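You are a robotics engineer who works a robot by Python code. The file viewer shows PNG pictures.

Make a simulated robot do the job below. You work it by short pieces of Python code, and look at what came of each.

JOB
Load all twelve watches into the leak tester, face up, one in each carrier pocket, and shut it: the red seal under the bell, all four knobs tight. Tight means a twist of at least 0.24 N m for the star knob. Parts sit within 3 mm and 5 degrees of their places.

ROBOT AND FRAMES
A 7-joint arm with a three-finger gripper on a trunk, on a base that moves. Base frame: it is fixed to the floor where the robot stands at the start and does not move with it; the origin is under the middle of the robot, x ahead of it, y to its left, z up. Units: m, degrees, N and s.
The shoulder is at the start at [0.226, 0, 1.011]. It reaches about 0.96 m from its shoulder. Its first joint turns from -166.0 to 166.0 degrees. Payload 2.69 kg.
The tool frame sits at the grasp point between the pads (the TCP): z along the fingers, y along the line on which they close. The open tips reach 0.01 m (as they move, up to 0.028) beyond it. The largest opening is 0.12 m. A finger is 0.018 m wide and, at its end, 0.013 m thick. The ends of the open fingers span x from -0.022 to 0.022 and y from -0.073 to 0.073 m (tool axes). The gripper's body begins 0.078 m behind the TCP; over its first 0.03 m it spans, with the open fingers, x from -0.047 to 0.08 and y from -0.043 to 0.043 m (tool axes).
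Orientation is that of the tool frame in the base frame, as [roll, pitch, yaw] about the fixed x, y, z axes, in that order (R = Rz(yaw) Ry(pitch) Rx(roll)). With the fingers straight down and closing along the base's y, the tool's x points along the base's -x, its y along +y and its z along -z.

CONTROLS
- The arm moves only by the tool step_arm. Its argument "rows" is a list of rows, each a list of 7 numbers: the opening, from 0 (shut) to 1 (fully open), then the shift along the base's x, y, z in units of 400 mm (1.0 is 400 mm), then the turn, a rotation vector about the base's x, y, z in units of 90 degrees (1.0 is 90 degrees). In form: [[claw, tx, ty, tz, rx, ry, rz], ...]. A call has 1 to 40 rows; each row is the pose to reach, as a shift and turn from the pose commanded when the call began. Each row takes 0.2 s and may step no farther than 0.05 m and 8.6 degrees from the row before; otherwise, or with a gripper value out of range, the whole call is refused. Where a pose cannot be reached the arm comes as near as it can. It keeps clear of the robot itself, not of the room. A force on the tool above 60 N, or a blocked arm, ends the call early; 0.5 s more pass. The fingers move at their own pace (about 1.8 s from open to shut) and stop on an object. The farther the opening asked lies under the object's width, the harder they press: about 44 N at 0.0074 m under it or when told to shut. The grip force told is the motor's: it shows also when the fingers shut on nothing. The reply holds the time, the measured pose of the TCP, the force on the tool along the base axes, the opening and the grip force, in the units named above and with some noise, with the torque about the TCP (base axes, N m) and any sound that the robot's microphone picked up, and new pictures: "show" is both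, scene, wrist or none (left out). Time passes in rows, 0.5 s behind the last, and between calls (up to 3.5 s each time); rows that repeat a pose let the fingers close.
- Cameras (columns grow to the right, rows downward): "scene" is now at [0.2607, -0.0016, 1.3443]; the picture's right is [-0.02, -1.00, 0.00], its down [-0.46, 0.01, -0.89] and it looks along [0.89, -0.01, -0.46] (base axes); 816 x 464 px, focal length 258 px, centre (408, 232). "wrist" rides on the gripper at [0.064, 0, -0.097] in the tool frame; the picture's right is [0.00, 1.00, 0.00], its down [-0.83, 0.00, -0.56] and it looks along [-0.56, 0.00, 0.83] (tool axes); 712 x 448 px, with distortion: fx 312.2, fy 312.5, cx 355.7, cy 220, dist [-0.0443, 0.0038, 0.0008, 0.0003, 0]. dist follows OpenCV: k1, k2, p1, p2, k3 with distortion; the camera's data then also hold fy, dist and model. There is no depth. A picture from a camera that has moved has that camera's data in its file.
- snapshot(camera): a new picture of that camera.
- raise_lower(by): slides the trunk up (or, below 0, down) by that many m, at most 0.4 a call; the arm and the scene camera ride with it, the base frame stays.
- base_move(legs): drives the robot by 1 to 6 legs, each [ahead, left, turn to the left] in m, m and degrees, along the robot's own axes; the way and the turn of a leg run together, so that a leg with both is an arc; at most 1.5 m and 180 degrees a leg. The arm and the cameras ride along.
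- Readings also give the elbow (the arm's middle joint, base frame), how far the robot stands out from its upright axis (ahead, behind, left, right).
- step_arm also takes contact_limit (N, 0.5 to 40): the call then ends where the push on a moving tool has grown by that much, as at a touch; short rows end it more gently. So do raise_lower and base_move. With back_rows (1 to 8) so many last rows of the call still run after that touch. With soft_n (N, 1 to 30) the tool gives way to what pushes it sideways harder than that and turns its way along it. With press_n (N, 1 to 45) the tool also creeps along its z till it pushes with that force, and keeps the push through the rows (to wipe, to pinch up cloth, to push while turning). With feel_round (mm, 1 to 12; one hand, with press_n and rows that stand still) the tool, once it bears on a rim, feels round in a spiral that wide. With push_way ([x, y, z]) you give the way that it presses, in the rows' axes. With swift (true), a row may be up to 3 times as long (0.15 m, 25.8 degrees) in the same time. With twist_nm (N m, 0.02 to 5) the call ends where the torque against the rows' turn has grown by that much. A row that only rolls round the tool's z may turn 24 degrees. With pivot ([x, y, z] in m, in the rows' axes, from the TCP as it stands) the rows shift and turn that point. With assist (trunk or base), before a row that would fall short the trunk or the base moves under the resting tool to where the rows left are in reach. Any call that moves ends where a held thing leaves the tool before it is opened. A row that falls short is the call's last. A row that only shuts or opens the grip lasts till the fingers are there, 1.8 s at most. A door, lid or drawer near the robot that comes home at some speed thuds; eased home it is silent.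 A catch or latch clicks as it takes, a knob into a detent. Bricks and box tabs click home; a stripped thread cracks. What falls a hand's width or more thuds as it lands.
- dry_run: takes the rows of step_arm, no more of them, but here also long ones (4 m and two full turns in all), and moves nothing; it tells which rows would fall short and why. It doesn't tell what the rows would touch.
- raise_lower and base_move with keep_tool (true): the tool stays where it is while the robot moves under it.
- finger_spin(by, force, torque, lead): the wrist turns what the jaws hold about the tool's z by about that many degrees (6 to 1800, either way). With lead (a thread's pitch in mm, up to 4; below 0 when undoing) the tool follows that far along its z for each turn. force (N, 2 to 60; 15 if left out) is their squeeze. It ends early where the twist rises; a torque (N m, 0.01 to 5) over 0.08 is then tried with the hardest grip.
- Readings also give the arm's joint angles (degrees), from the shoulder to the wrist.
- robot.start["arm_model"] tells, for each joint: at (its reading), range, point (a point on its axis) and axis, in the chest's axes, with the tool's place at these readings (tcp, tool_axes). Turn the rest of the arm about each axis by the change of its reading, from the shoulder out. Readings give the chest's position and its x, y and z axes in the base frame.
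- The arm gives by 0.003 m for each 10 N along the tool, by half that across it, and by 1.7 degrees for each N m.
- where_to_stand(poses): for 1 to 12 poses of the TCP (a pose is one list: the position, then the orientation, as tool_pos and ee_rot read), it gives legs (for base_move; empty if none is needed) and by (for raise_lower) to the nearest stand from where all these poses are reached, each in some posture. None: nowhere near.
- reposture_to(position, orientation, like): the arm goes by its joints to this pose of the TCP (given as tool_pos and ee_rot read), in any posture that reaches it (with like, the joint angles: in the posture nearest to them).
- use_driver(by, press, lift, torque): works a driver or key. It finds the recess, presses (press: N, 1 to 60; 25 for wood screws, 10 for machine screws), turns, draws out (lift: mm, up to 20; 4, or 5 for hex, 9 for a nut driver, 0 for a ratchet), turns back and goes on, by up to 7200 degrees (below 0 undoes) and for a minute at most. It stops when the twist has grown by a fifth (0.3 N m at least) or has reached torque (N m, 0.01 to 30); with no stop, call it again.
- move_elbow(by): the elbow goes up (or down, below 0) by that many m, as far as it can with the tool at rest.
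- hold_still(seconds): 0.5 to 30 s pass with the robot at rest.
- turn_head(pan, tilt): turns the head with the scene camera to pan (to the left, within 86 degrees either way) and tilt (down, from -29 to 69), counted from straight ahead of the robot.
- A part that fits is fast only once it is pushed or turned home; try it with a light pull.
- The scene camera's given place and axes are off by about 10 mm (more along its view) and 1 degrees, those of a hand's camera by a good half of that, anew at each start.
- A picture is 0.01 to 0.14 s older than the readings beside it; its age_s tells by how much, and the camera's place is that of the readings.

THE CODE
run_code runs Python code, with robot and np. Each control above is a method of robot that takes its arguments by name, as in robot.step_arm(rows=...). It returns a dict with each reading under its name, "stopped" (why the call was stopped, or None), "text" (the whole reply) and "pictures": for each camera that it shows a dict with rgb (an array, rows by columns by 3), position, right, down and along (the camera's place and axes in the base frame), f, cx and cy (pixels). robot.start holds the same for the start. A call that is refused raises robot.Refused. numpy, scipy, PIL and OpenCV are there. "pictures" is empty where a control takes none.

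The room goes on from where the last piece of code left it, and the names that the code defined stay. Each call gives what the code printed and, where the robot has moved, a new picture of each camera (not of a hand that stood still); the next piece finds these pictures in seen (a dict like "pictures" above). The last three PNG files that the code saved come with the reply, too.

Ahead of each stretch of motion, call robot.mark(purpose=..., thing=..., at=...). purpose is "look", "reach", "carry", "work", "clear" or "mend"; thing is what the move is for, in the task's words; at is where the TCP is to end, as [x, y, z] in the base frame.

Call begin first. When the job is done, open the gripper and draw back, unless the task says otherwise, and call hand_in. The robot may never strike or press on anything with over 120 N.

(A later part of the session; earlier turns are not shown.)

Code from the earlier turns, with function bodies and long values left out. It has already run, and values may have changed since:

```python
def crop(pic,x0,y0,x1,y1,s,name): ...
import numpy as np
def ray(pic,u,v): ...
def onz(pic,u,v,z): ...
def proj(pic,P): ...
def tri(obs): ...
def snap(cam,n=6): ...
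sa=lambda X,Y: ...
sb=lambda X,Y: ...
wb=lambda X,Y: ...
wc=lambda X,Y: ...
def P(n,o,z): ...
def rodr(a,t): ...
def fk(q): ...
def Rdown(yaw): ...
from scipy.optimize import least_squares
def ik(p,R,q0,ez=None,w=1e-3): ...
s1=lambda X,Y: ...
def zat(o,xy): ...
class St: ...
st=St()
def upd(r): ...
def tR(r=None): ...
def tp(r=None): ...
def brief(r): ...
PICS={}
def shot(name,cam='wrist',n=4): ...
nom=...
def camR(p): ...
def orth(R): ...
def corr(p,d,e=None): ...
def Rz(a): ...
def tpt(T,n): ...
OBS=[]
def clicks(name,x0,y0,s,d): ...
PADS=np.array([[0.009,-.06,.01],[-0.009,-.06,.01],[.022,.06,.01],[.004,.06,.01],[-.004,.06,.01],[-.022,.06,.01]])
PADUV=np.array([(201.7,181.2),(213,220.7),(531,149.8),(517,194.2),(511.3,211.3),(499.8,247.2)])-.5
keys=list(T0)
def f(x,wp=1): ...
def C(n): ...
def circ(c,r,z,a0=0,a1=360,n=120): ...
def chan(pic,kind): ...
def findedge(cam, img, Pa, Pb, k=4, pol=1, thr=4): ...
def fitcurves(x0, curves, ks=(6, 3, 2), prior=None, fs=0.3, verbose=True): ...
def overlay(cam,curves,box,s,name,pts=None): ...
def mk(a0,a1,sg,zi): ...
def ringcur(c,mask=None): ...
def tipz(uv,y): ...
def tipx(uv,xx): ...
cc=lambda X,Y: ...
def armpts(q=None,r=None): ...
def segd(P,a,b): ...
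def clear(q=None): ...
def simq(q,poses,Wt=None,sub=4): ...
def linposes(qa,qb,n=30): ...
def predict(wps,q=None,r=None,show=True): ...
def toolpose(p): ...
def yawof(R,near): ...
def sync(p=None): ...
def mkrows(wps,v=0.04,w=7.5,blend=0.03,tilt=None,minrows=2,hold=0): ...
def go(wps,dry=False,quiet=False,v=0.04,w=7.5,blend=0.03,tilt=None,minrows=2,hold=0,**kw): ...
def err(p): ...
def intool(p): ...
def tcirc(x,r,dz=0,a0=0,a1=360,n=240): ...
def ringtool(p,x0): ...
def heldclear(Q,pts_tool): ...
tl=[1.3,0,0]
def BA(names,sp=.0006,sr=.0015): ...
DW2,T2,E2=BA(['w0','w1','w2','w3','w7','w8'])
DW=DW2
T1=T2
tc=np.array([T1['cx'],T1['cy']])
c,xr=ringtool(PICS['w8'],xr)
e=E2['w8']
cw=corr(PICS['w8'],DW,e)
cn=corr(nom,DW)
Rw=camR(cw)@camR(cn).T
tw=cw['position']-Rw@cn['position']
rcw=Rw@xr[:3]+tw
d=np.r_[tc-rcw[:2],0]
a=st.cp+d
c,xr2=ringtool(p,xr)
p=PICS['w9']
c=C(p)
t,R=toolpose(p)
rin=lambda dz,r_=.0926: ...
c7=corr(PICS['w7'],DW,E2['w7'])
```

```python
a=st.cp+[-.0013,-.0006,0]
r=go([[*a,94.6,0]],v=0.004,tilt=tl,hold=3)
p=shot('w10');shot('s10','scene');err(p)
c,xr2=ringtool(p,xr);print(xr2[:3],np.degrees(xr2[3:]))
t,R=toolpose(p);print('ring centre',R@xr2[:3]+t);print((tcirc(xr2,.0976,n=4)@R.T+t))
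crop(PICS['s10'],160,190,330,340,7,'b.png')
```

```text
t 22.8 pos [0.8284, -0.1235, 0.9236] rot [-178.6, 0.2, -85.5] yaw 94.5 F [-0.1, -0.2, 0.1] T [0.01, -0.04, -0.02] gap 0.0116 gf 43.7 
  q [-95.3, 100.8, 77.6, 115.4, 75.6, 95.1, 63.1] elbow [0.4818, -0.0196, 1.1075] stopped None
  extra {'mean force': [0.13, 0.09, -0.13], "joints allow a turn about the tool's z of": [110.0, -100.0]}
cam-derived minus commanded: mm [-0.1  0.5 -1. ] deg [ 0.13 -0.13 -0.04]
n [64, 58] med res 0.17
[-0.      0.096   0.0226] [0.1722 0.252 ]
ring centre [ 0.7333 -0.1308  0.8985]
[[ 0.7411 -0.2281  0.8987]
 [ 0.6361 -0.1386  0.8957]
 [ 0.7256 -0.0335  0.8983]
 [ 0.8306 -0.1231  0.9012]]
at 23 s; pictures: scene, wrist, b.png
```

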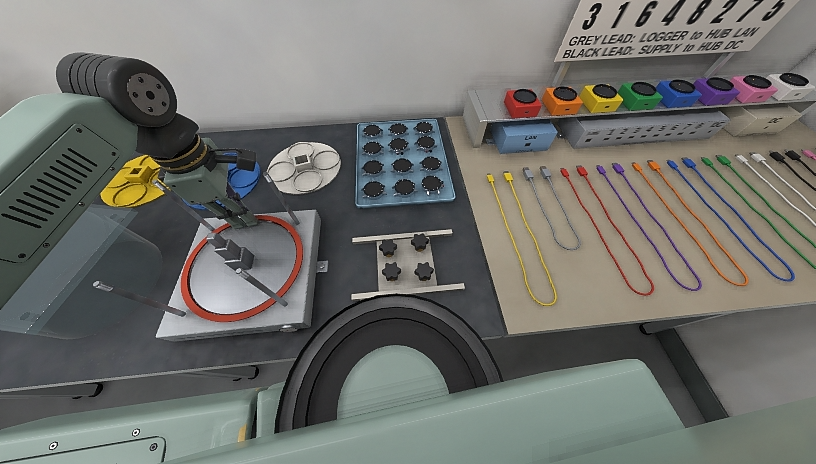

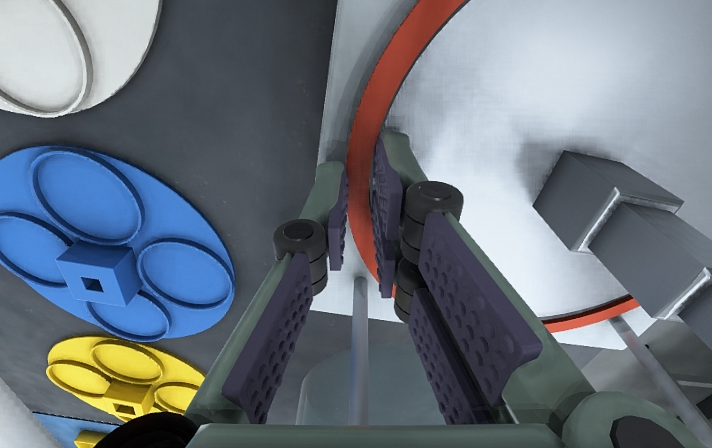

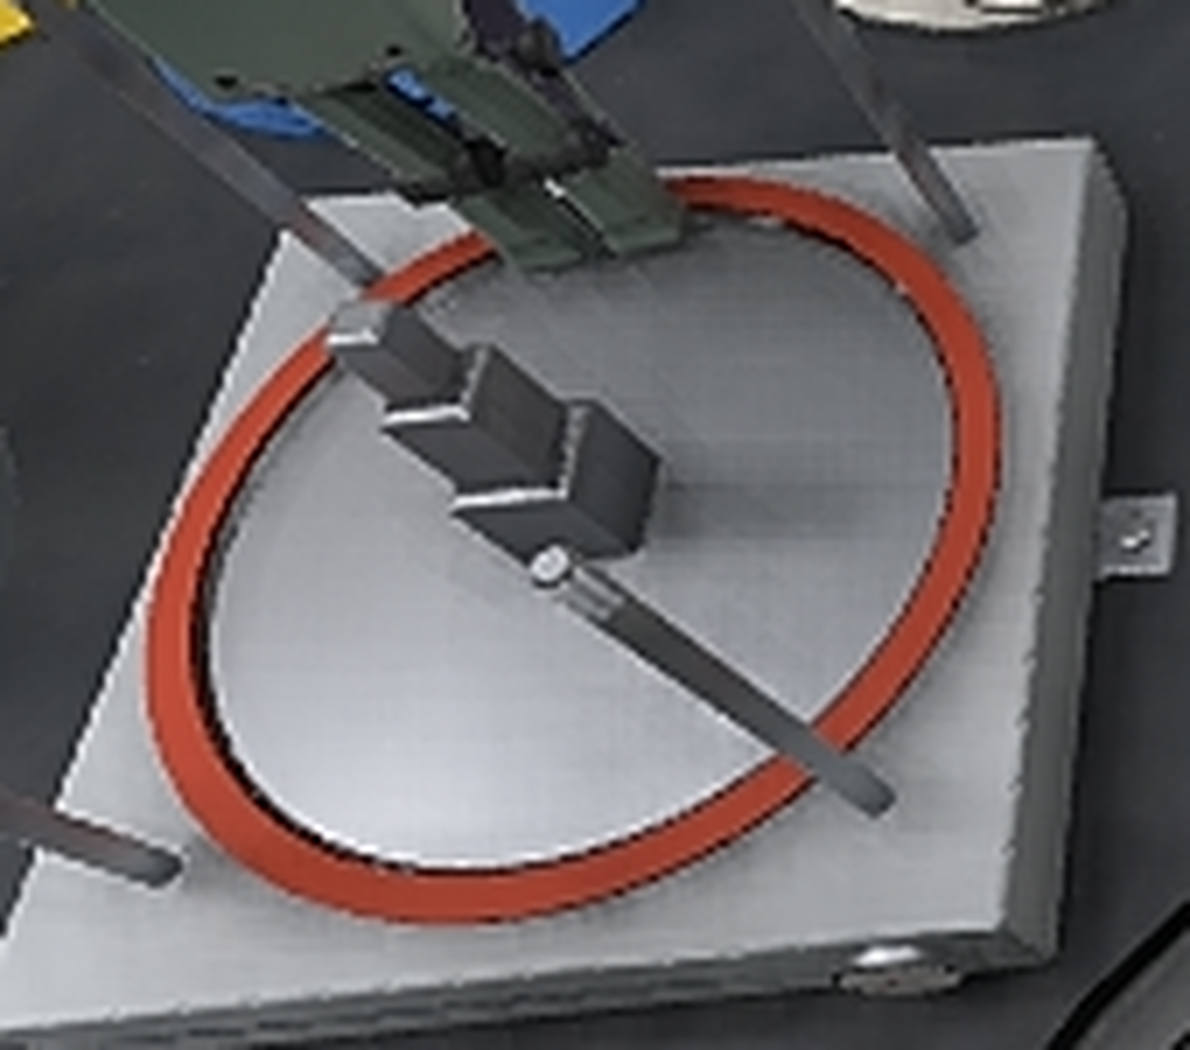

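```python
tl=[2.4,0,0]
a=st.cp+[-.0004,.0005,-.0005]
r=go([[*a,94.6,0]],v=0.004,tilt=tl,minrows=3,hold=2)
p=shot('w11');shot('s11','scene');err(p)
c,xr2=ringtool(p,xr2);print(xr2[:3],np.degrees(xr2[3:]))
t,R=toolpose(p);print('ring centre',R@xr2[:3]+t);print((tcirc(xr2,.0976,n=4)@R.T+t))
```

```text
t 23.9 pos [0.8279, -0.1228, 0.9253] rot [-177.9, 0.3, -85.4] yaw 94.6 F [0.4, -0.8, 0.3] T [-0.03, 0.04, 0.05] gap 0.0116 gf 44.1 
  q [-95.9, 100.6, 77.4, 116.1, 76.2, 94.6, 62.9] elbow [0.4767, -0.0221, 1.1101] stopped None
  extra {'mean force': [0.54, -1.01, -0.18], "joints allow a turn about the tool's z of": [110.0, -110.0]}
cam-derived minus commanded: mm [-0.7  1.6  0.2] deg [0.32 0.15 0.09]
n [64, 56] med res 0.13
[-0.0002  0.096   0.0231] [ 0.002  -0.0432]
ring centre [ 0.7328 -0.1292  0.8973]
[[ 0.7408 -0.2264  0.8967]
 [ 0.6356 -0.1371  0.8934]
 [ 0.7248 -0.0319  0.8979]
 [ 0.83   -0.1212  0.9012]]
at 24 s; pictures: scene, wrist
```

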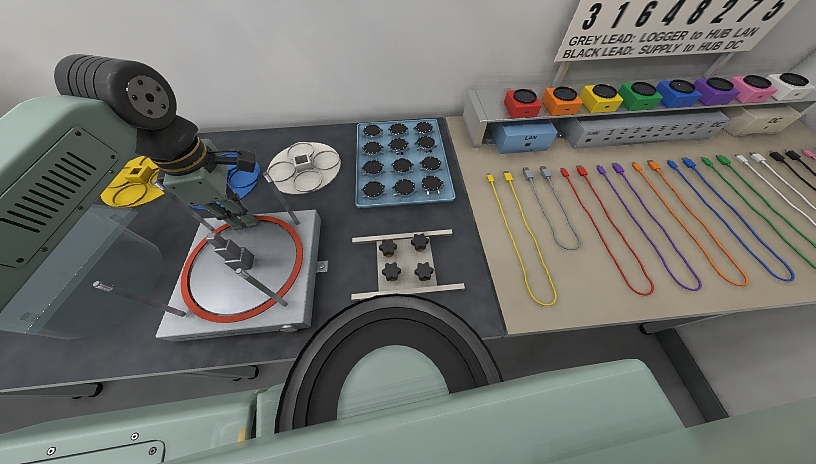

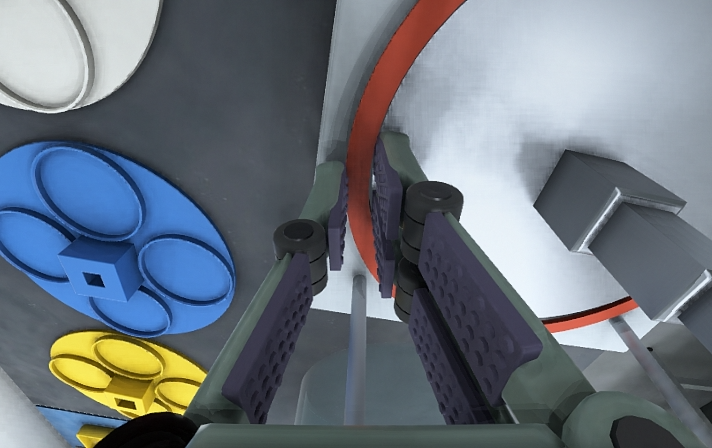

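```python
def line(a,b,n=20,m=.1): t=np.linspace(m,1-m,n)[:,None];return a+(b-a)*t
def TL(x,y,z): return Rz(T1['yaw'])@np.array([x,y,0.])+[T1['cx'],T1['cy'],z]
def postloc(p):
    c=C(p);I=chan(c,'g');h=T1['h1'];zb=T1['zd']+T1['hd'];Ry=Rz(T1['yaw'])
    L=[(line(TL(h,-h,zb),TL(h,h,zb)),Ry@[1,0,0]),(line(TL(h,-h,zb),TL(-h,-h,zb)),Ry@[0,-1,0]),
       (line(TL(h,h,zb),TL(h,h,.924)),Ry@[0,1,0]),(line(TL(-h,-h,zb),TL(-h,-h,.924)),Ry@[-1,0,0]),
       (line(TL(.1145,-.01,.8881),TL(.1145,-.06,.8881)),Ry@[-1,0,0]),(line(TL(-.04,.1145,.8881),TL(-.1,.1145,.8881)),Ry@[0,-1,0])]
    cur=[(c,I,(lambda x,Pa=Pa,n=n:(Pa+x,Pa+x+n*.001)),1,5) for Pa,n in L]
    return fitcurves(np.zeros(3),cur,ks=(4,2),prior=lambda x:x/.002)
for n in ['w8','w9','w10','w11']:
    d=postloc(PICS[n]);t,R=toolpose(PICS[n]);print(n,d*1000,'ring offset mm',((R@xr2[:3]+t-d)[:2]-tc)*1000,'tool z',t[2]-d[2])
```

```text
n [20, 20, 20, 20, 16, 15] med res 0.14
w8 [-0.1457  0.3798 -0.2712] ring offset mm [-2.3764 -0.8878] tool z 0.9337254177522891
n [20, 20, 20, 20, 15, 16] med res 0.16
w9 [ 0.9658 -0.2632  0.2897] ring offset mm [0.2712 0.8214] tool z 0.9235169351077046
n [20, 20, 20, 20, 15, 17] med res 0.14
w10 [ 0.3817 -0.3773  0.0608] ring offset mm [-0.3968 -0.0413] tool z 0.9234056857251092
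n [20, 20, 20, 20, 15, 15] med res 0.13
w11 [0.3193 0.3419 0.8606] ring offset mm [-0.924   0.6922] tool z 0.923381962262416
at 24 s; pictures: none, as the robot has not moved
```

```python
a=st.cp+[.0007,-.0006,-.0005]
r=go([[*a,94.6,0]],v=0.004,tilt=tl,minrows=2,quiet=True)
robot.mark(purpose='clear',thing='red seal',at=[a[0],a[1],1.0])
r=go([[*a,94.6,0.024]],tilt=tl,minrows=1,hold=1)
r=go([[a[0],a[1],.95,94.6,0.024],[a[0]+.003,a[1],.99,94.6,0.06]],v=0.025)
p=shot('w12');shot('s12','scene');err(p)
crop(PICS['s12'],160,190,330,340,7,'b.png')
```

```text
t 25.2 pos [0.829, -0.1234, 0.9238] rot [-177.5, 0.2, -85.5] yaw 94.5 F [-0.3, 1.6, 4.1] T [-0.01, 0.04, -0.02] gap 0.0238 gf 0.0 
  q [-95.9, 100.5, 77.2, 116.1, 76.2, 94.4, 63.0] elbow [0.4789, -0.0192, 1.1095] stopped None
  extra {'mean force': [0.37, 0.66, 2.97], "joints allow a turn about the tool's z of": [110.0, -110.0]}
t 26.7 pos [0.8321, -0.1239, 0.9897] rot [-179.8, 0.2, -85.5] yaw 94.5 F [1.3, 0.7, -0.6] T [0.0, -0.01, 0.01] gap 0.0598 gf 0.1 
  q [-93.3, 105.8, 72.0, 109.6, 69.1, 100.8, 64.3] elbow [0.494, -0.0294, 1.1448] stopped None
  extra {"joints allow a turn about the tool's z of": [110.0, -50.0]}
cam-derived minus commanded: mm [ 0.1  0.2 -1.2] deg [ 0.33 -0.07  0.03]
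at 27 s; pictures: scene, wrist, b.png
```

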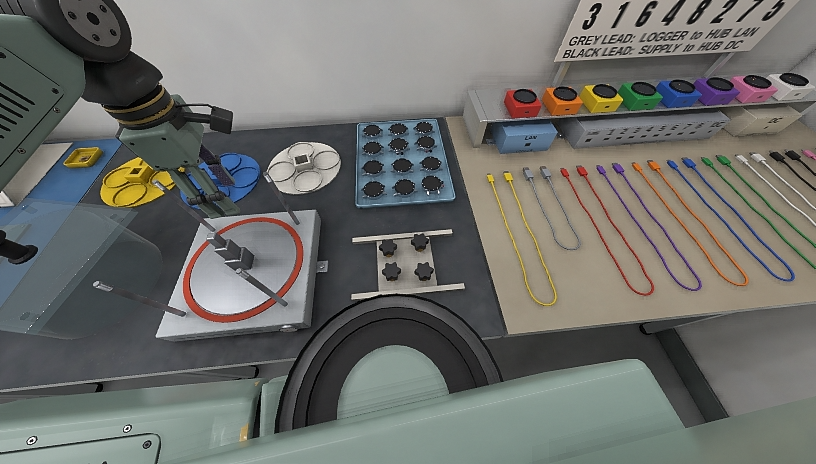

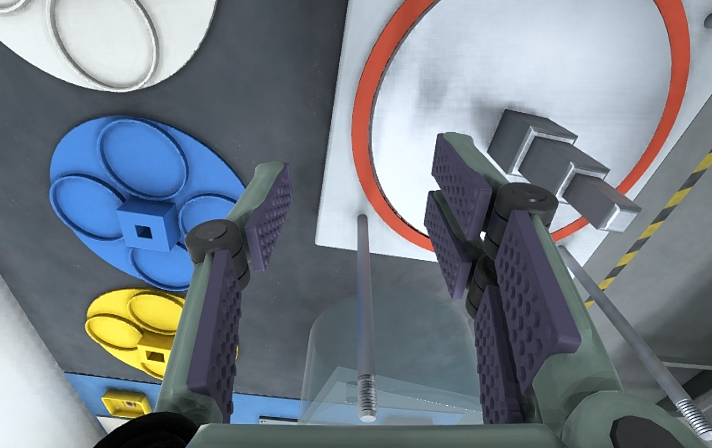

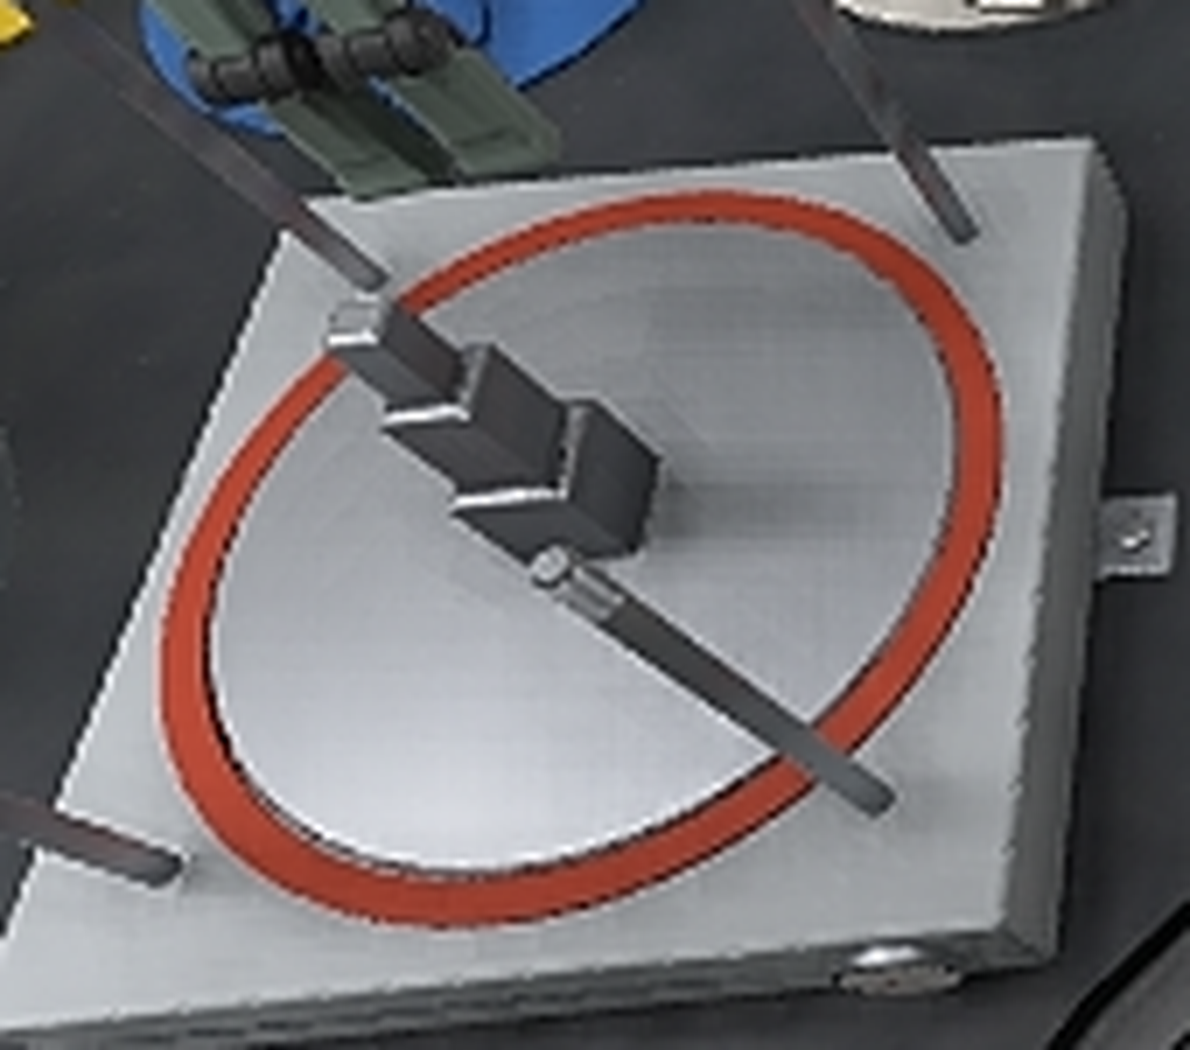

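```python
c=C('w12');I=chan(c,'red')
x=fitcurves([*tc,.891,0,0],[(c,I,lambda x:(tcirc(x,.1027),tcirc(x,.1017)),1,20)],ks=(6,4,2));print(x[:3],np.degrees(x[3:]))
overlay(c,[tcirc(x,.1027),circ(tc,.1027,.8911)],(340,0,712,270),3.5,'a.png')
crop(PICS['w4'],0,220,230,380,6,'b.png')
crop(PICS['w7'],90,0,290,340,3.8,'c.png')
```

```text
n [131] med res 0.07
[ 0.7344 -0.1293  0.8917] [0.0207 0.1581]
at 27 s; pictures: a.png, b.png, c.png
```

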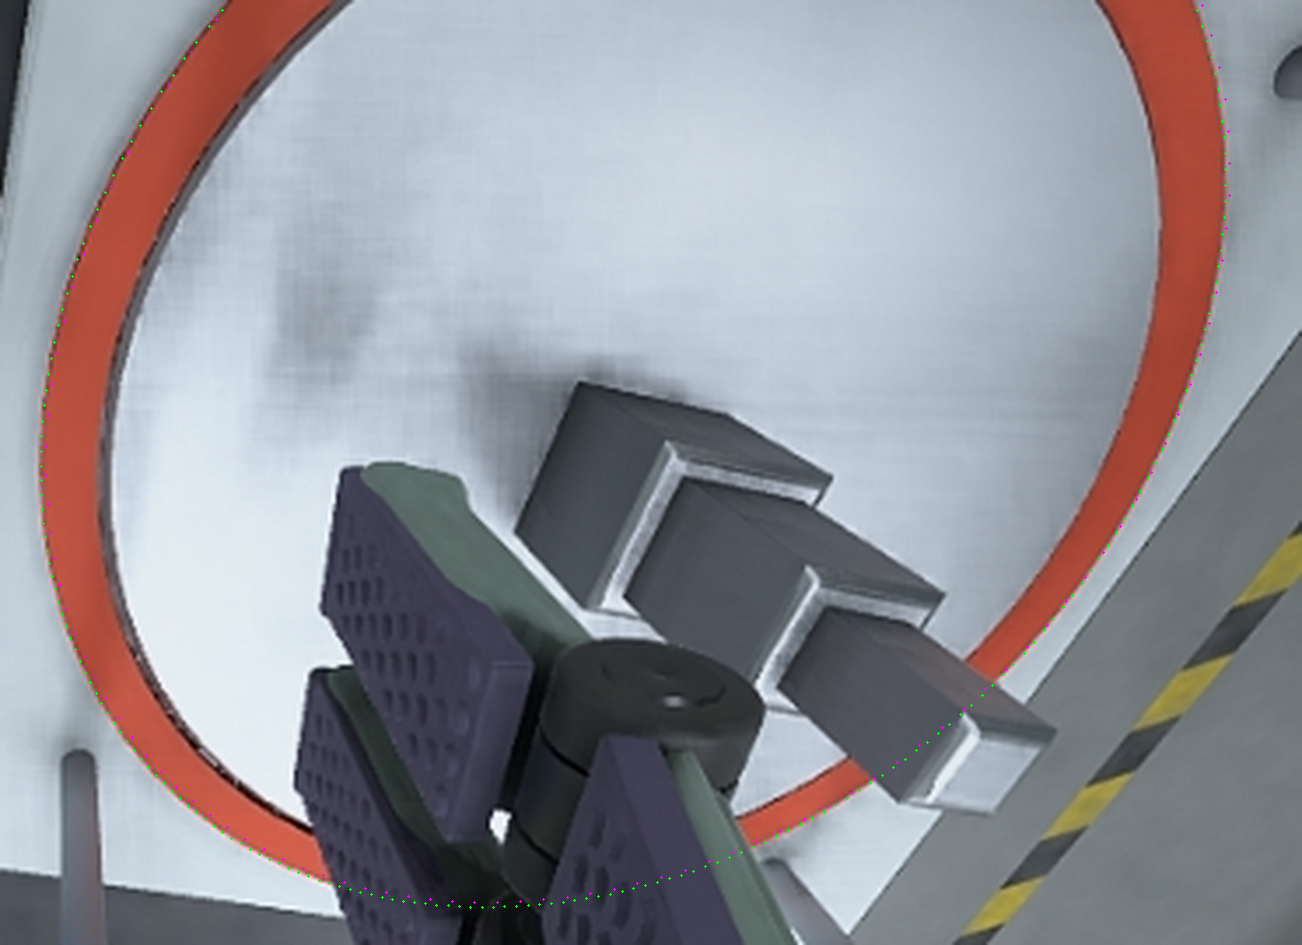

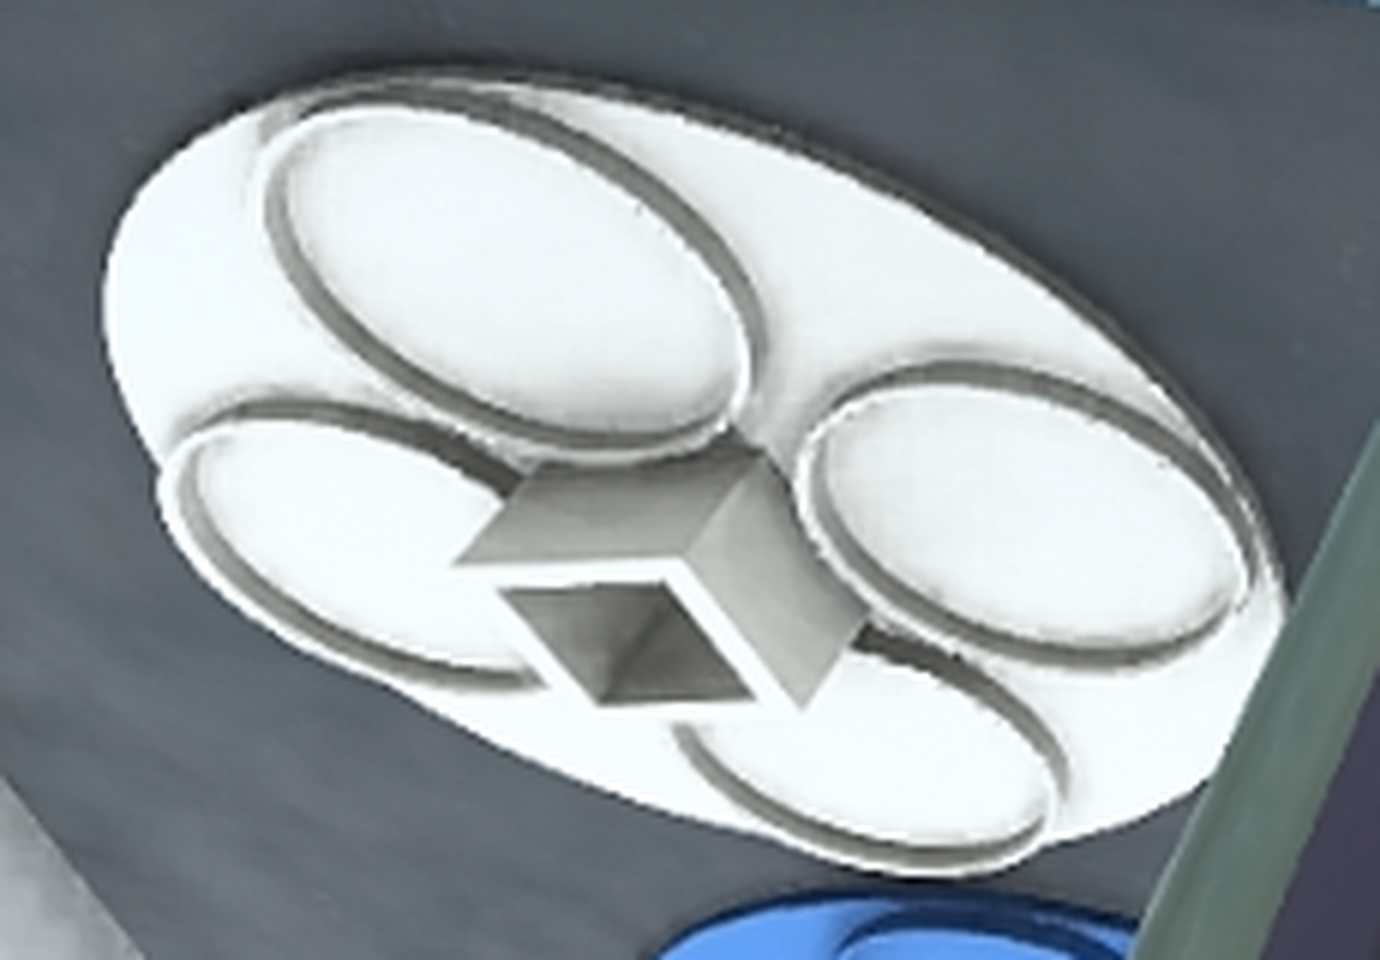

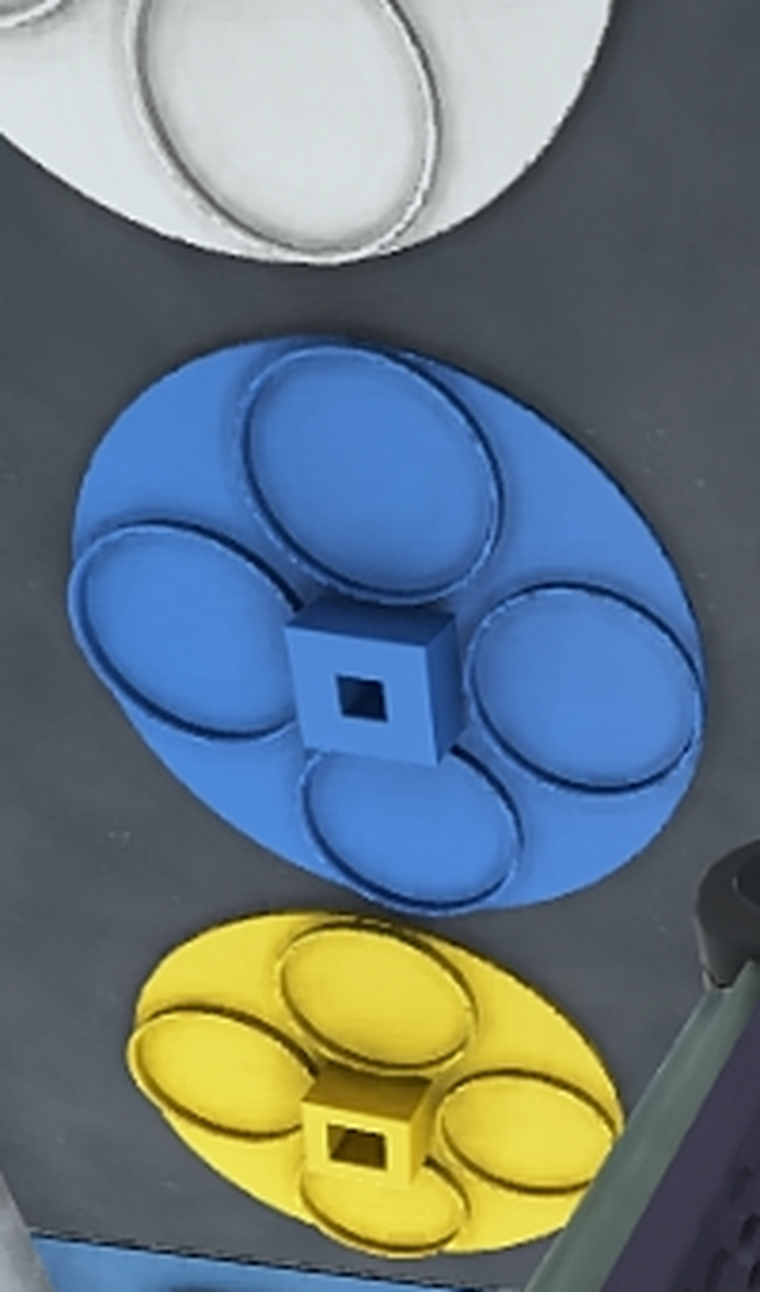

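```python
def sq(c,yaw,h,z,k,n=14,m=.15):
    cs=[(1,-1),(1,1),(-1,1),(-1,-1)];R=Rz(yaw);a=np.array([*cs[k],0])*h;b=np.array([*cs[(k+1)%4],0])*h
    return line(a,b,n,m)@R.T+[c[0],c[1],z]
def sqfit(c,pts,z):
    Pp=np.array([onz(c,u_,v_,z)[:2] for u_,v_ in pts]);ce=Pp.mean(0);d=Pp-ce
    ang=np.degrees(np.angle(np.sum((d[:,0]+1j*d[:,1])**4*-1))/4);return ce,ang,np.linalg.norm(d,axis=1).mean()/2**.5
k4=lambda X,Y:(X/6-.5,220+Y/6-.5);k3=lambda X,Y:(160+X/3.5-.5,200+Y/3.5-.5);k7=lambda X,Y:(90+X/3.8-.5,Y/3.8-.5)
print(tri([(C('w7'),*k7(362,698)),(C('w3'),*k3(384,564))]),tri([(C('w7'),*k7(357,1148)),(C('w3'),*k3(391,747))]))
for z in [.876,.879]:
    print('white hole',sqfit(C('w4'),[k4(*a) for a in[(497,590),(664,581),(757,701),(598,706)]],z))
    print('blue hub',sqfit(C('w7'),[k7(*a) for a in[(287,627),(426,645),(439,766),(303,748)]],z),'hole',sqfit(C('w7'),[k7(*a) for a in[(336,675),(381,681),(388,722),(343,716)]],z))
    print('yellow hole',sqfit(C('w7'),[k7(*a) for a in[(327,1125),(384,1135),(388,1171),(331,1161)]],z))
crop(PICS['w9'],0,130,250,350,5,'a.png')
```

```text
(array([ 1.0049, -0.0172,  0.8744]), [0.0003, 0.0003]) (array([1.0477, 0.1711, 0.8752]), [0.0001, 0.0001])
white hole (array([ 1.0086, -0.219 ]), np.float64(9.935095052035907), np.float64(0.01389732429646562))
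blue hub (array([ 1.003 , -0.0181]), np.float64(-5.008316146367067), np.float64(0.01896968177107999)) hole (array([ 1.0036, -0.0179]), np.float64(-3.8452491552587915), np.float64(0.006300404522553591))
yellow hole (array([1.0469, 0.1702]), np.float64(-9.10553058993193), np.float64(0.010126860016165189))
white hole (array([ 1.0051, -0.2234]), np.float64(9.935095052035848), np.float64(0.013657463254647376))
blue hub (array([ 1.0013, -0.0198]), np.float64(-5.008316146367113), np.float64(0.01877278740618714)) hole (array([ 1.0019, -0.0197]), np.float64(-3.845249155258883), np.float64(0.006235009954420796))
yellow hole (array([1.0447, 0.1666]), np.float64(-9.105530589931814), np.float64(0.010021749045127096))
at 27 s; pictures: a.png
```

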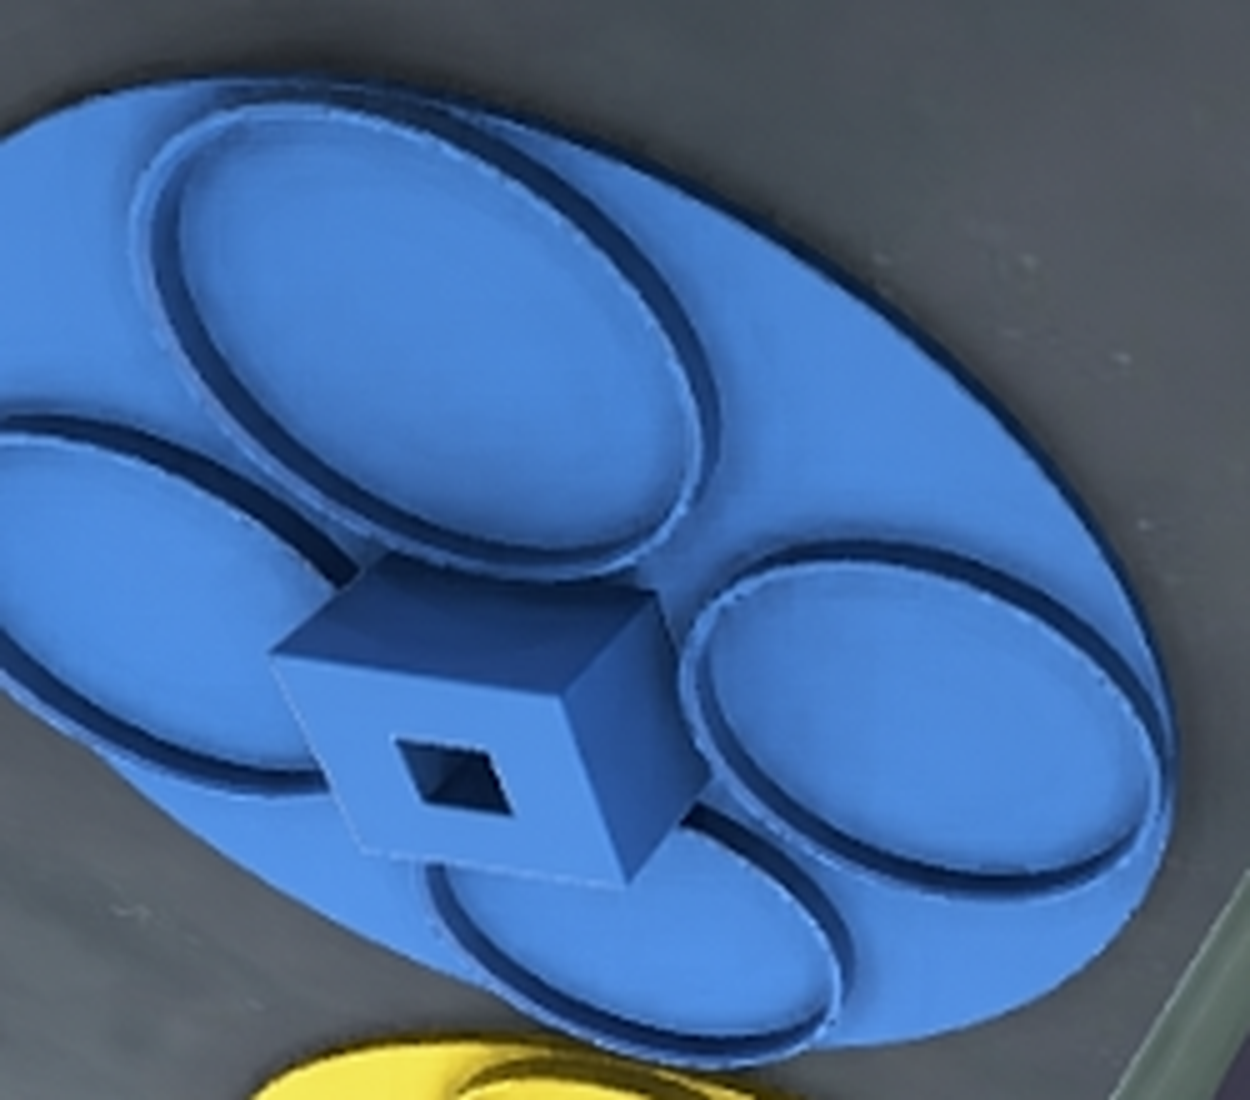

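```python
k9=lambda X,Y:(X/5-.5,130+Y/5-.5)
def pk(x,k,rp): a=np.radians(x[2]+90*k);return np.array([x[0]+rp*np.cos(a),x[1]+rp*np.sin(a)])
def facing(cam,c,sign,half=55):
    a=np.degrees(np.arctan2(*(cam['position'][:2]-c)[::-1]))+(0 if sign>0 else 180);return a-half,a+half
# x: cx cy yaw R zplate rp rin rout zrim hub zhub ztable
def carcur(c,x0,kind,pol=1):
    I=chan(c,'g');cur=[]
    a0,a1=facing(c,x0[:2],1,60)
    cur.append((c,I,lambda x:(circ(x,x[3],x[4],a0,a1,40),circ(x,x[3]-.001,x[4],a0,a1,40)),1,8))
    for k in range(4):
        b0,b1=facing(c,pk(x0,k,x0[5]),1,45);d0,d1=facing(c,pk(x0,k,x0[5]),-1,45)
        for (r_,z_,sg,e0,e1) in [(7,8,-1,b0,b1),(7,4,1,b0,b1),(6,8,1,d0,d1),(6,4,-1,d0,d1)]:
            cur.append((c,I,lambda x,k=k,r_=r_,z_=z_,sg=sg,e0=e0,e1=e1:(circ(pk(x,k,x[5]),x[r_],x[z_],e0,e1,16),circ(pk(x,k,x[5]),x[r_]+sg*.001,x[z_],e0,e1,16)),1,8))
    for k in range(4): cur.append((c,I,lambda x,k=k:(sq(x,x[2],x[9],x[10],k),sq(x,x[2],x[9]-.001,x[10],k)),1,8))
    return cur
x0=np.array([1.004,-.0175,-4.5,.089,.853,.054,.032,.034,.857,.019,.875])
xb=fitcurves(x0,sum([carcur(C(n),x0,'b') for n in['w7','w8','w9','w12']],[]),ks=(4,3,2),verbose=False);print(xb)
def cardraw(x): return [circ(x,x[3],x[4]),np.concatenate([circ(pk(x,k,x[5]),x[6],x[8],n=50) for k in range(4)]),np.concatenate([sq(x,x[2],x[9],x[10],k) for k in range(4)]),np.concatenate([circ(pk(x,k,x[5]),x[6],x[4],n=50) for k in range(4)])]
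overlay(C('w9'),cardraw(xb),(0,130,250,350),5,'a.png')
def fitcar(names,c0,yaw,ks=(5,3,2)):
    y0=xb.copy();y0[:2]=c0;y0[2]=yaw
    return fitcurves(y0,sum([carcur(C(n),y0,'b') for n in names],[]),ks=ks,verbose=False,prior=lambda x:(x[3:]-xb[3:])/1e-4)
xw=fitcar(['w3','w4','w5','w6','w12'],[1.0095,-.218],10);print(xw)
xy_=fitcar(['w3','w7','w8'],[1.047,.171],-9);print(xy_)
overlay(C('w4'),cardraw(xw),(0,220,230,380),5,'b.png')
```

```text
[ 1.0039 -0.0176 -5.1397  0.0905  0.8534  0.0558  0.0326  0.0341  0.8576  0.019   0.8756]
[ 1.0122 -0.2157  9.9164  0.0907  0.8507  0.0564  0.0338  0.0336  0.8551  0.019   0.8733]
[  1.0478   0.1718 -11.239    0.0913   0.8525   0.0561   0.0326   0.0342   0.8568   0.0191   0.8744]
at 27 s; pictures: a.png, b.png
```

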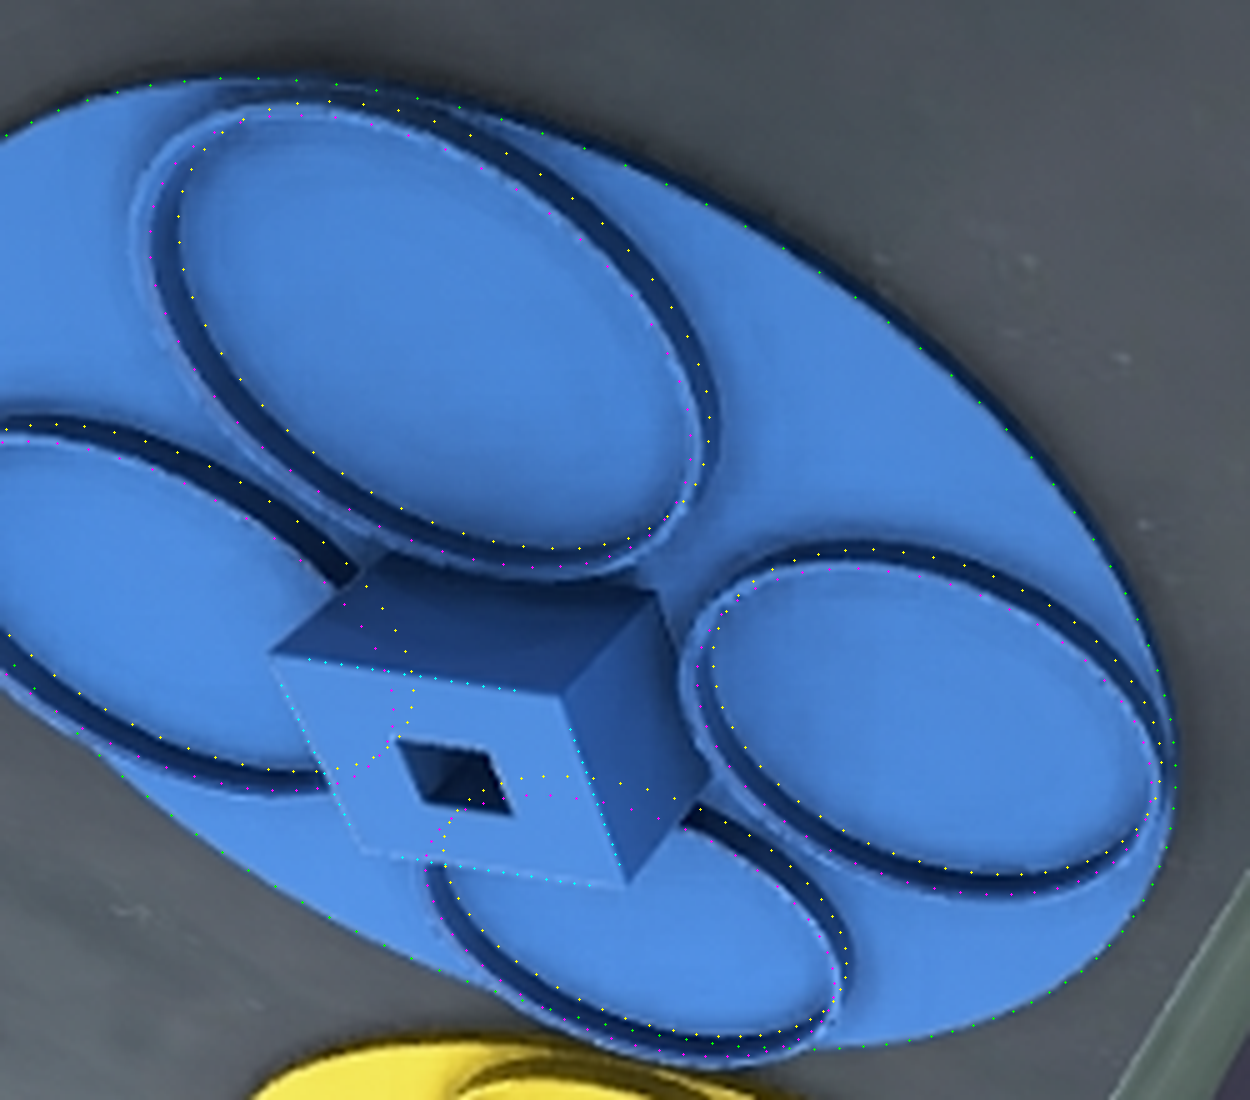

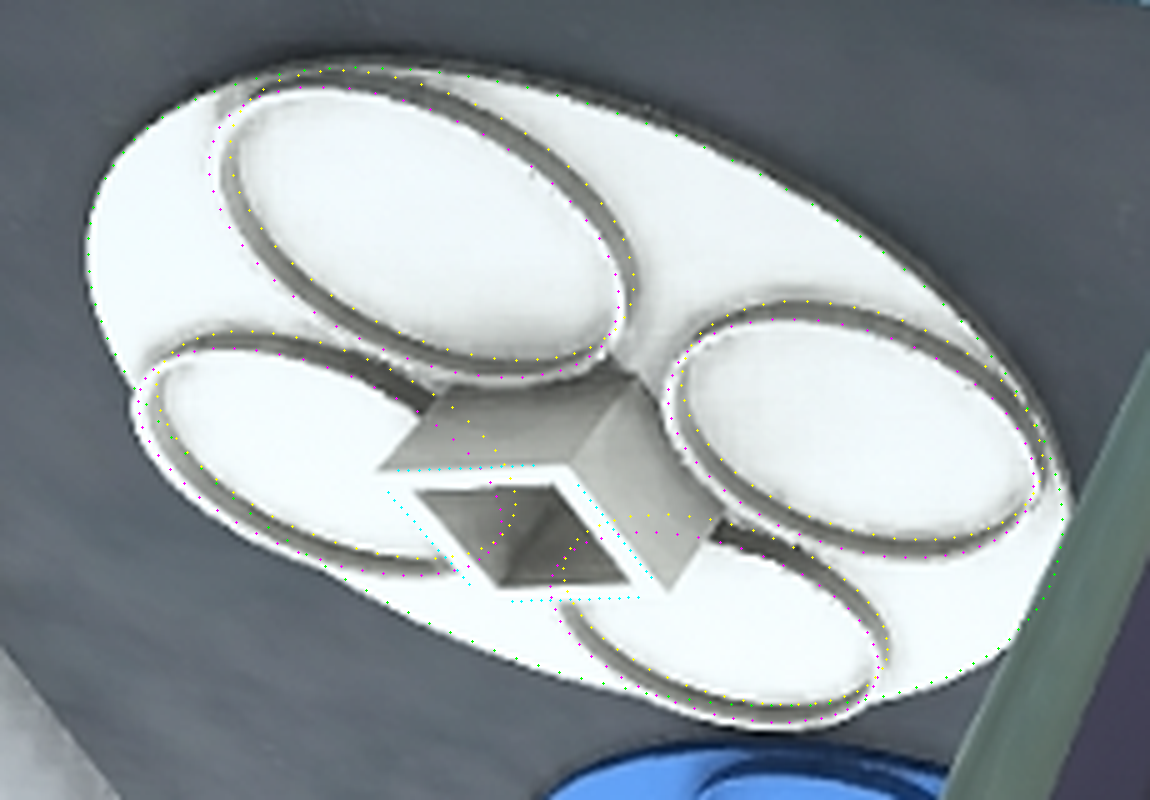

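```python
RODS=np.array([tpt(T1,'rtop_'+k) for k in ['FR','FL','BR','BL']])+[0,0,.001]
print(clear())
res=predict([[1.011,-.217,.97,99.9],[1.011,-.217,.888,99.9],[1.011,-.217,1.075,99.9],[*tc,1.075,84.6],[*tc,.933,84.6]])
def raised(by,q=None):
    q=np.array(st.r['joint angles'] if q is None else q,float);p,R,pts,_=fk(q);ez=pts[3,2]+by
    for i in range(200):
        a,b,pts,ax=fk(q)
        if pts[3,2]>=ez or q[1]>123.5: break
        J=np.r_[np.cross(ax,a-pts).T,ax.T];n=np.linalg.svd(J)[2][-1];dz=sum(n[j]*np.cross(ax[j],pts[3]-pts[j])[2] for j in range(3))
        q=simq(q+np.sign(dz)*n*.7,[(p,R)])[-1]
    return q
for by in [.03,.05]:
    q=raised(by);print('raised',by,q.round(0))
    res=predict([[1.011,-.217,.97,99.9],[1.011,-.217,.888,99.9],[1.011,-.217,1.075,99.9],[*tc,1.075,84.6],[*tc,.933,84.6]],q=q)
```

```text
[0.183 0.154]
[ 1.011 -0.217  0.97  99.9  ] [-61. 107.  84.  84.  73.  98.  54.] clear [0.099 0.122] elbow [ 0.676 -0.093  1.148]
[ 1.011 -0.217  0.888 99.9  ] [-62. 102.  89.  89.  78.  91.  52.] clear [0.086 0.086] elbow [ 0.676 -0.081  1.11 ]
[ 1.011 -0.217  1.075 99.9  ] [-57. 115.  79.  73.  68. 107.  58.] clear [0.088 0.092] elbow [ 0.682 -0.121  1.195]
[ 0.733 -0.13   1.075 84.6  ] [-104.  105.   55.  115.   59.  113.   73.] clear [0.121 0.17 ] elbow [ 0.423 -0.035  1.151]
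[ 0.733 -0.13   0.933 84.6  ] [-108.   94.   69.  128.   74.  104.   72.] clear [0.207 0.127] elbow [ 0.402 -0.021  1.071]
raised 0.03 [-95. 111.  76. 110.  65.  95.  67.]
[ 1.011 -0.217  0.97  99.9  ] [-61. 112.  89.  84.  68.  93.  56.] clear [0.113 0.149] elbow [ 0.671 -0.099  1.171]
[ 1.011 -0.217  0.888 99.9  ] [-62. 106.  94.  89.  74.  87.  54.] clear [0.097 0.114] elbow [ 0.674 -0.086  1.134]
[ 1.011 -0.217  1.075 99.9  ] [-58. 119.  84.  73.  63. 103.  60.] clear [0.1   0.121] elbow [ 0.674 -0.127  1.213]
[ 0.733 -0.13   1.075 84.6  ] [-108.  110.   57.  115.   56.  108.   76.] clear [0.134 0.194] elbow [ 0.406 -0.049  1.179]
[ 0.733 -0.13   0.933 84.6  ] [-110.  100.   72.  128.   71.   97.   74.] clear [0.215 0.14 ] elbow [ 0.391 -0.03   1.11 ]
raised 0.05 [-96. 115.  78. 110.  63.  92.  68.]
[ 1.011 -0.217  0.97  99.9  ] [-61. 114.  92.  84.  66.  91.  57.] clear [0.121 0.166] elbow [ 0.668 -0.104  1.185]
[ 1.011 -0.217  0.888 99.9  ] [-61. 109.  97.  89.  71.  84.  54.] clear [0.105 0.131] elbow [ 0.673 -0.091  1.15 ]
[ 1.011 -0.217  1.075 99.9  ] [-58. 121.  87.  73.  61. 101.  61.] clear [0.108 0.138] elbow [ 0.67  -0.132  1.224]
[ 0.733 -0.13   1.075 84.6  ] [-110.  114.   59.  115.   54.  105.   79.] clear [0.142 0.21 ] elbow [ 0.397 -0.059  1.197]
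[ 0.733 -0.13   0.933 84.6  ] [-111.  104.   74.  128.   69.   93.   75.] clear [0.219 0.148] elbow [ 0.385 -0.038  1.135]
at 27 s; pictures: none, as the robot has not moved
```

```python
robot.mark(purpose='reach',thing='white carrier',at=[1.011,-.217,.888])
r=upd(robot.move_elbow(by=0.05));brief(r)
predict([[1.011,-.217,.95,99.9],[1.011,-.217,.888,99.9]])
r=go([[.93,-.165,1.0,97,0.06],[1.011,-.217,.95,99.9,0.06]])
p=shot('w13');shot('s13','scene');err(p);print(clear())
```

```text
t 27.3 pos [0.8312, -0.1241, 0.9887] rot [-179.9, 0.4, -85.4] yaw 94.6 F [-0.3, 0.0, -0.4] T [0.04, -0.01, 0.01] gap 0.0598 gf 0.0 
  q [-94.9, 111.4, 75.6, 109.7, 65.3, 95.5, 66.5] elbow [0.4836, -0.0416, 1.1758] stopped None
[ 1.011 -0.217  0.95  99.9  ] [-61. 110.  90.  86.  70.  92.  55.] clear [0.108 0.14 ] elbow [ 0.671 -0.095  1.161]
[ 1.011 -0.217  0.888 99.9  ] [-62. 106.  94.  89.  74.  87.  54.] clear [0.097 0.113] elbow [ 0.674 -0.086  1.133]
t 29.1 pos [1.0122, -0.2174, 0.9485] rot [-180.0, 0.5, -80.4] yaw 99.6 F [0.2, 0.3, 0.2] T [0.0, -0.02, 0.04] gap 0.0598 gf 0.0 
  q [-60.8, 108.4, 87.8, 85.1, 72.2, 93.9, 54.9] elbow [0.6762, -0.0933, 1.1511] stopped None
  extra {"joints allow a turn about the tool's z of": [120.0, -230.0]}
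cam-derived minus commanded: mm [ 1.1  0.9 -0.7] deg [ 0.55  0.04 -0.32]
[0.102 0.128]
at 29 s; pictures: scene, wrist
```

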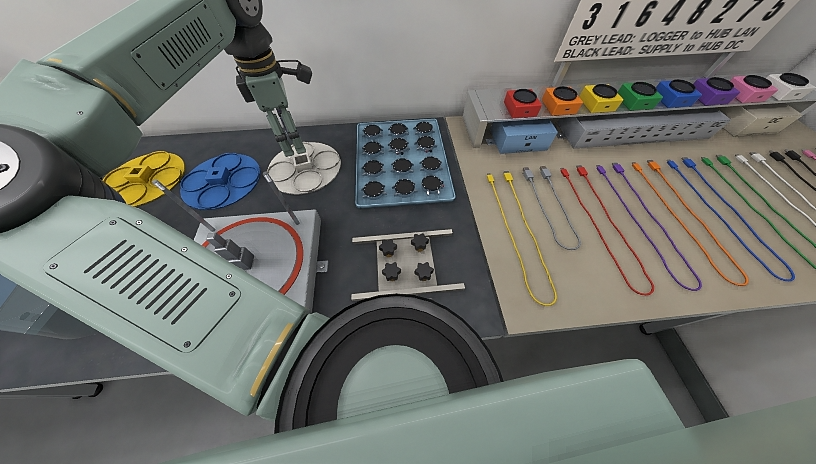

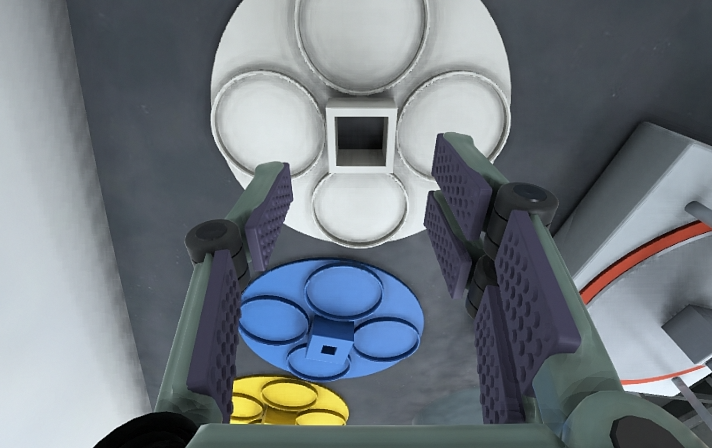

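```python
def hubcur(c,hole,kind='g',outer=True):
    I=chan(c,kind);cur=[]
    for k in range(4):
        cur.append((c,I,lambda x,k=k:(sq(x,x[2],x[4],x[3],k),sq(x,x[2],x[4]+.001,x[3],k)),1,8))
        if outer: cur.append((c,I,lambda x,k=k:(sq(x,x[2],.019,x[3],k),sq(x,x[2],.018,x[3],k)),1,6))
    return cur
c=C('w13');x=fitcurves([1.011,-.217,9.9,.875,.0143],hubcur(c,.0143),ks=(5,3,2));print(x)
I=chan(c,'g')
y=fitcurves([*x[:2],.853],[(c,I,lambda y:(circ(y,.0905,y[2]),circ(y,.089,y[2])),1,20)],ks=(4,2));print(y)
overlay(c,[np.concatenate([sq(x,x[2],x[4],x[3],k) for k in range(4)]),np.concatenate([sq(x,x[2],.019,x[3],k) for k in range(4)]),np.concatenate([sq(x,x[2],x[4],.85,k) for k in range(4)])],(300,80,420,190),9,'a.png')
HW=x
```

```text
n [14, 14, 14, 14, 14, 14, 14, 14] med res 0.13
[ 1.011  -0.2154  9.944   0.8731  0.0145]
n [58] med res 0.10
[ 1.0112 -0.2163  0.8534]
at 29 s; pictures: a.png
```

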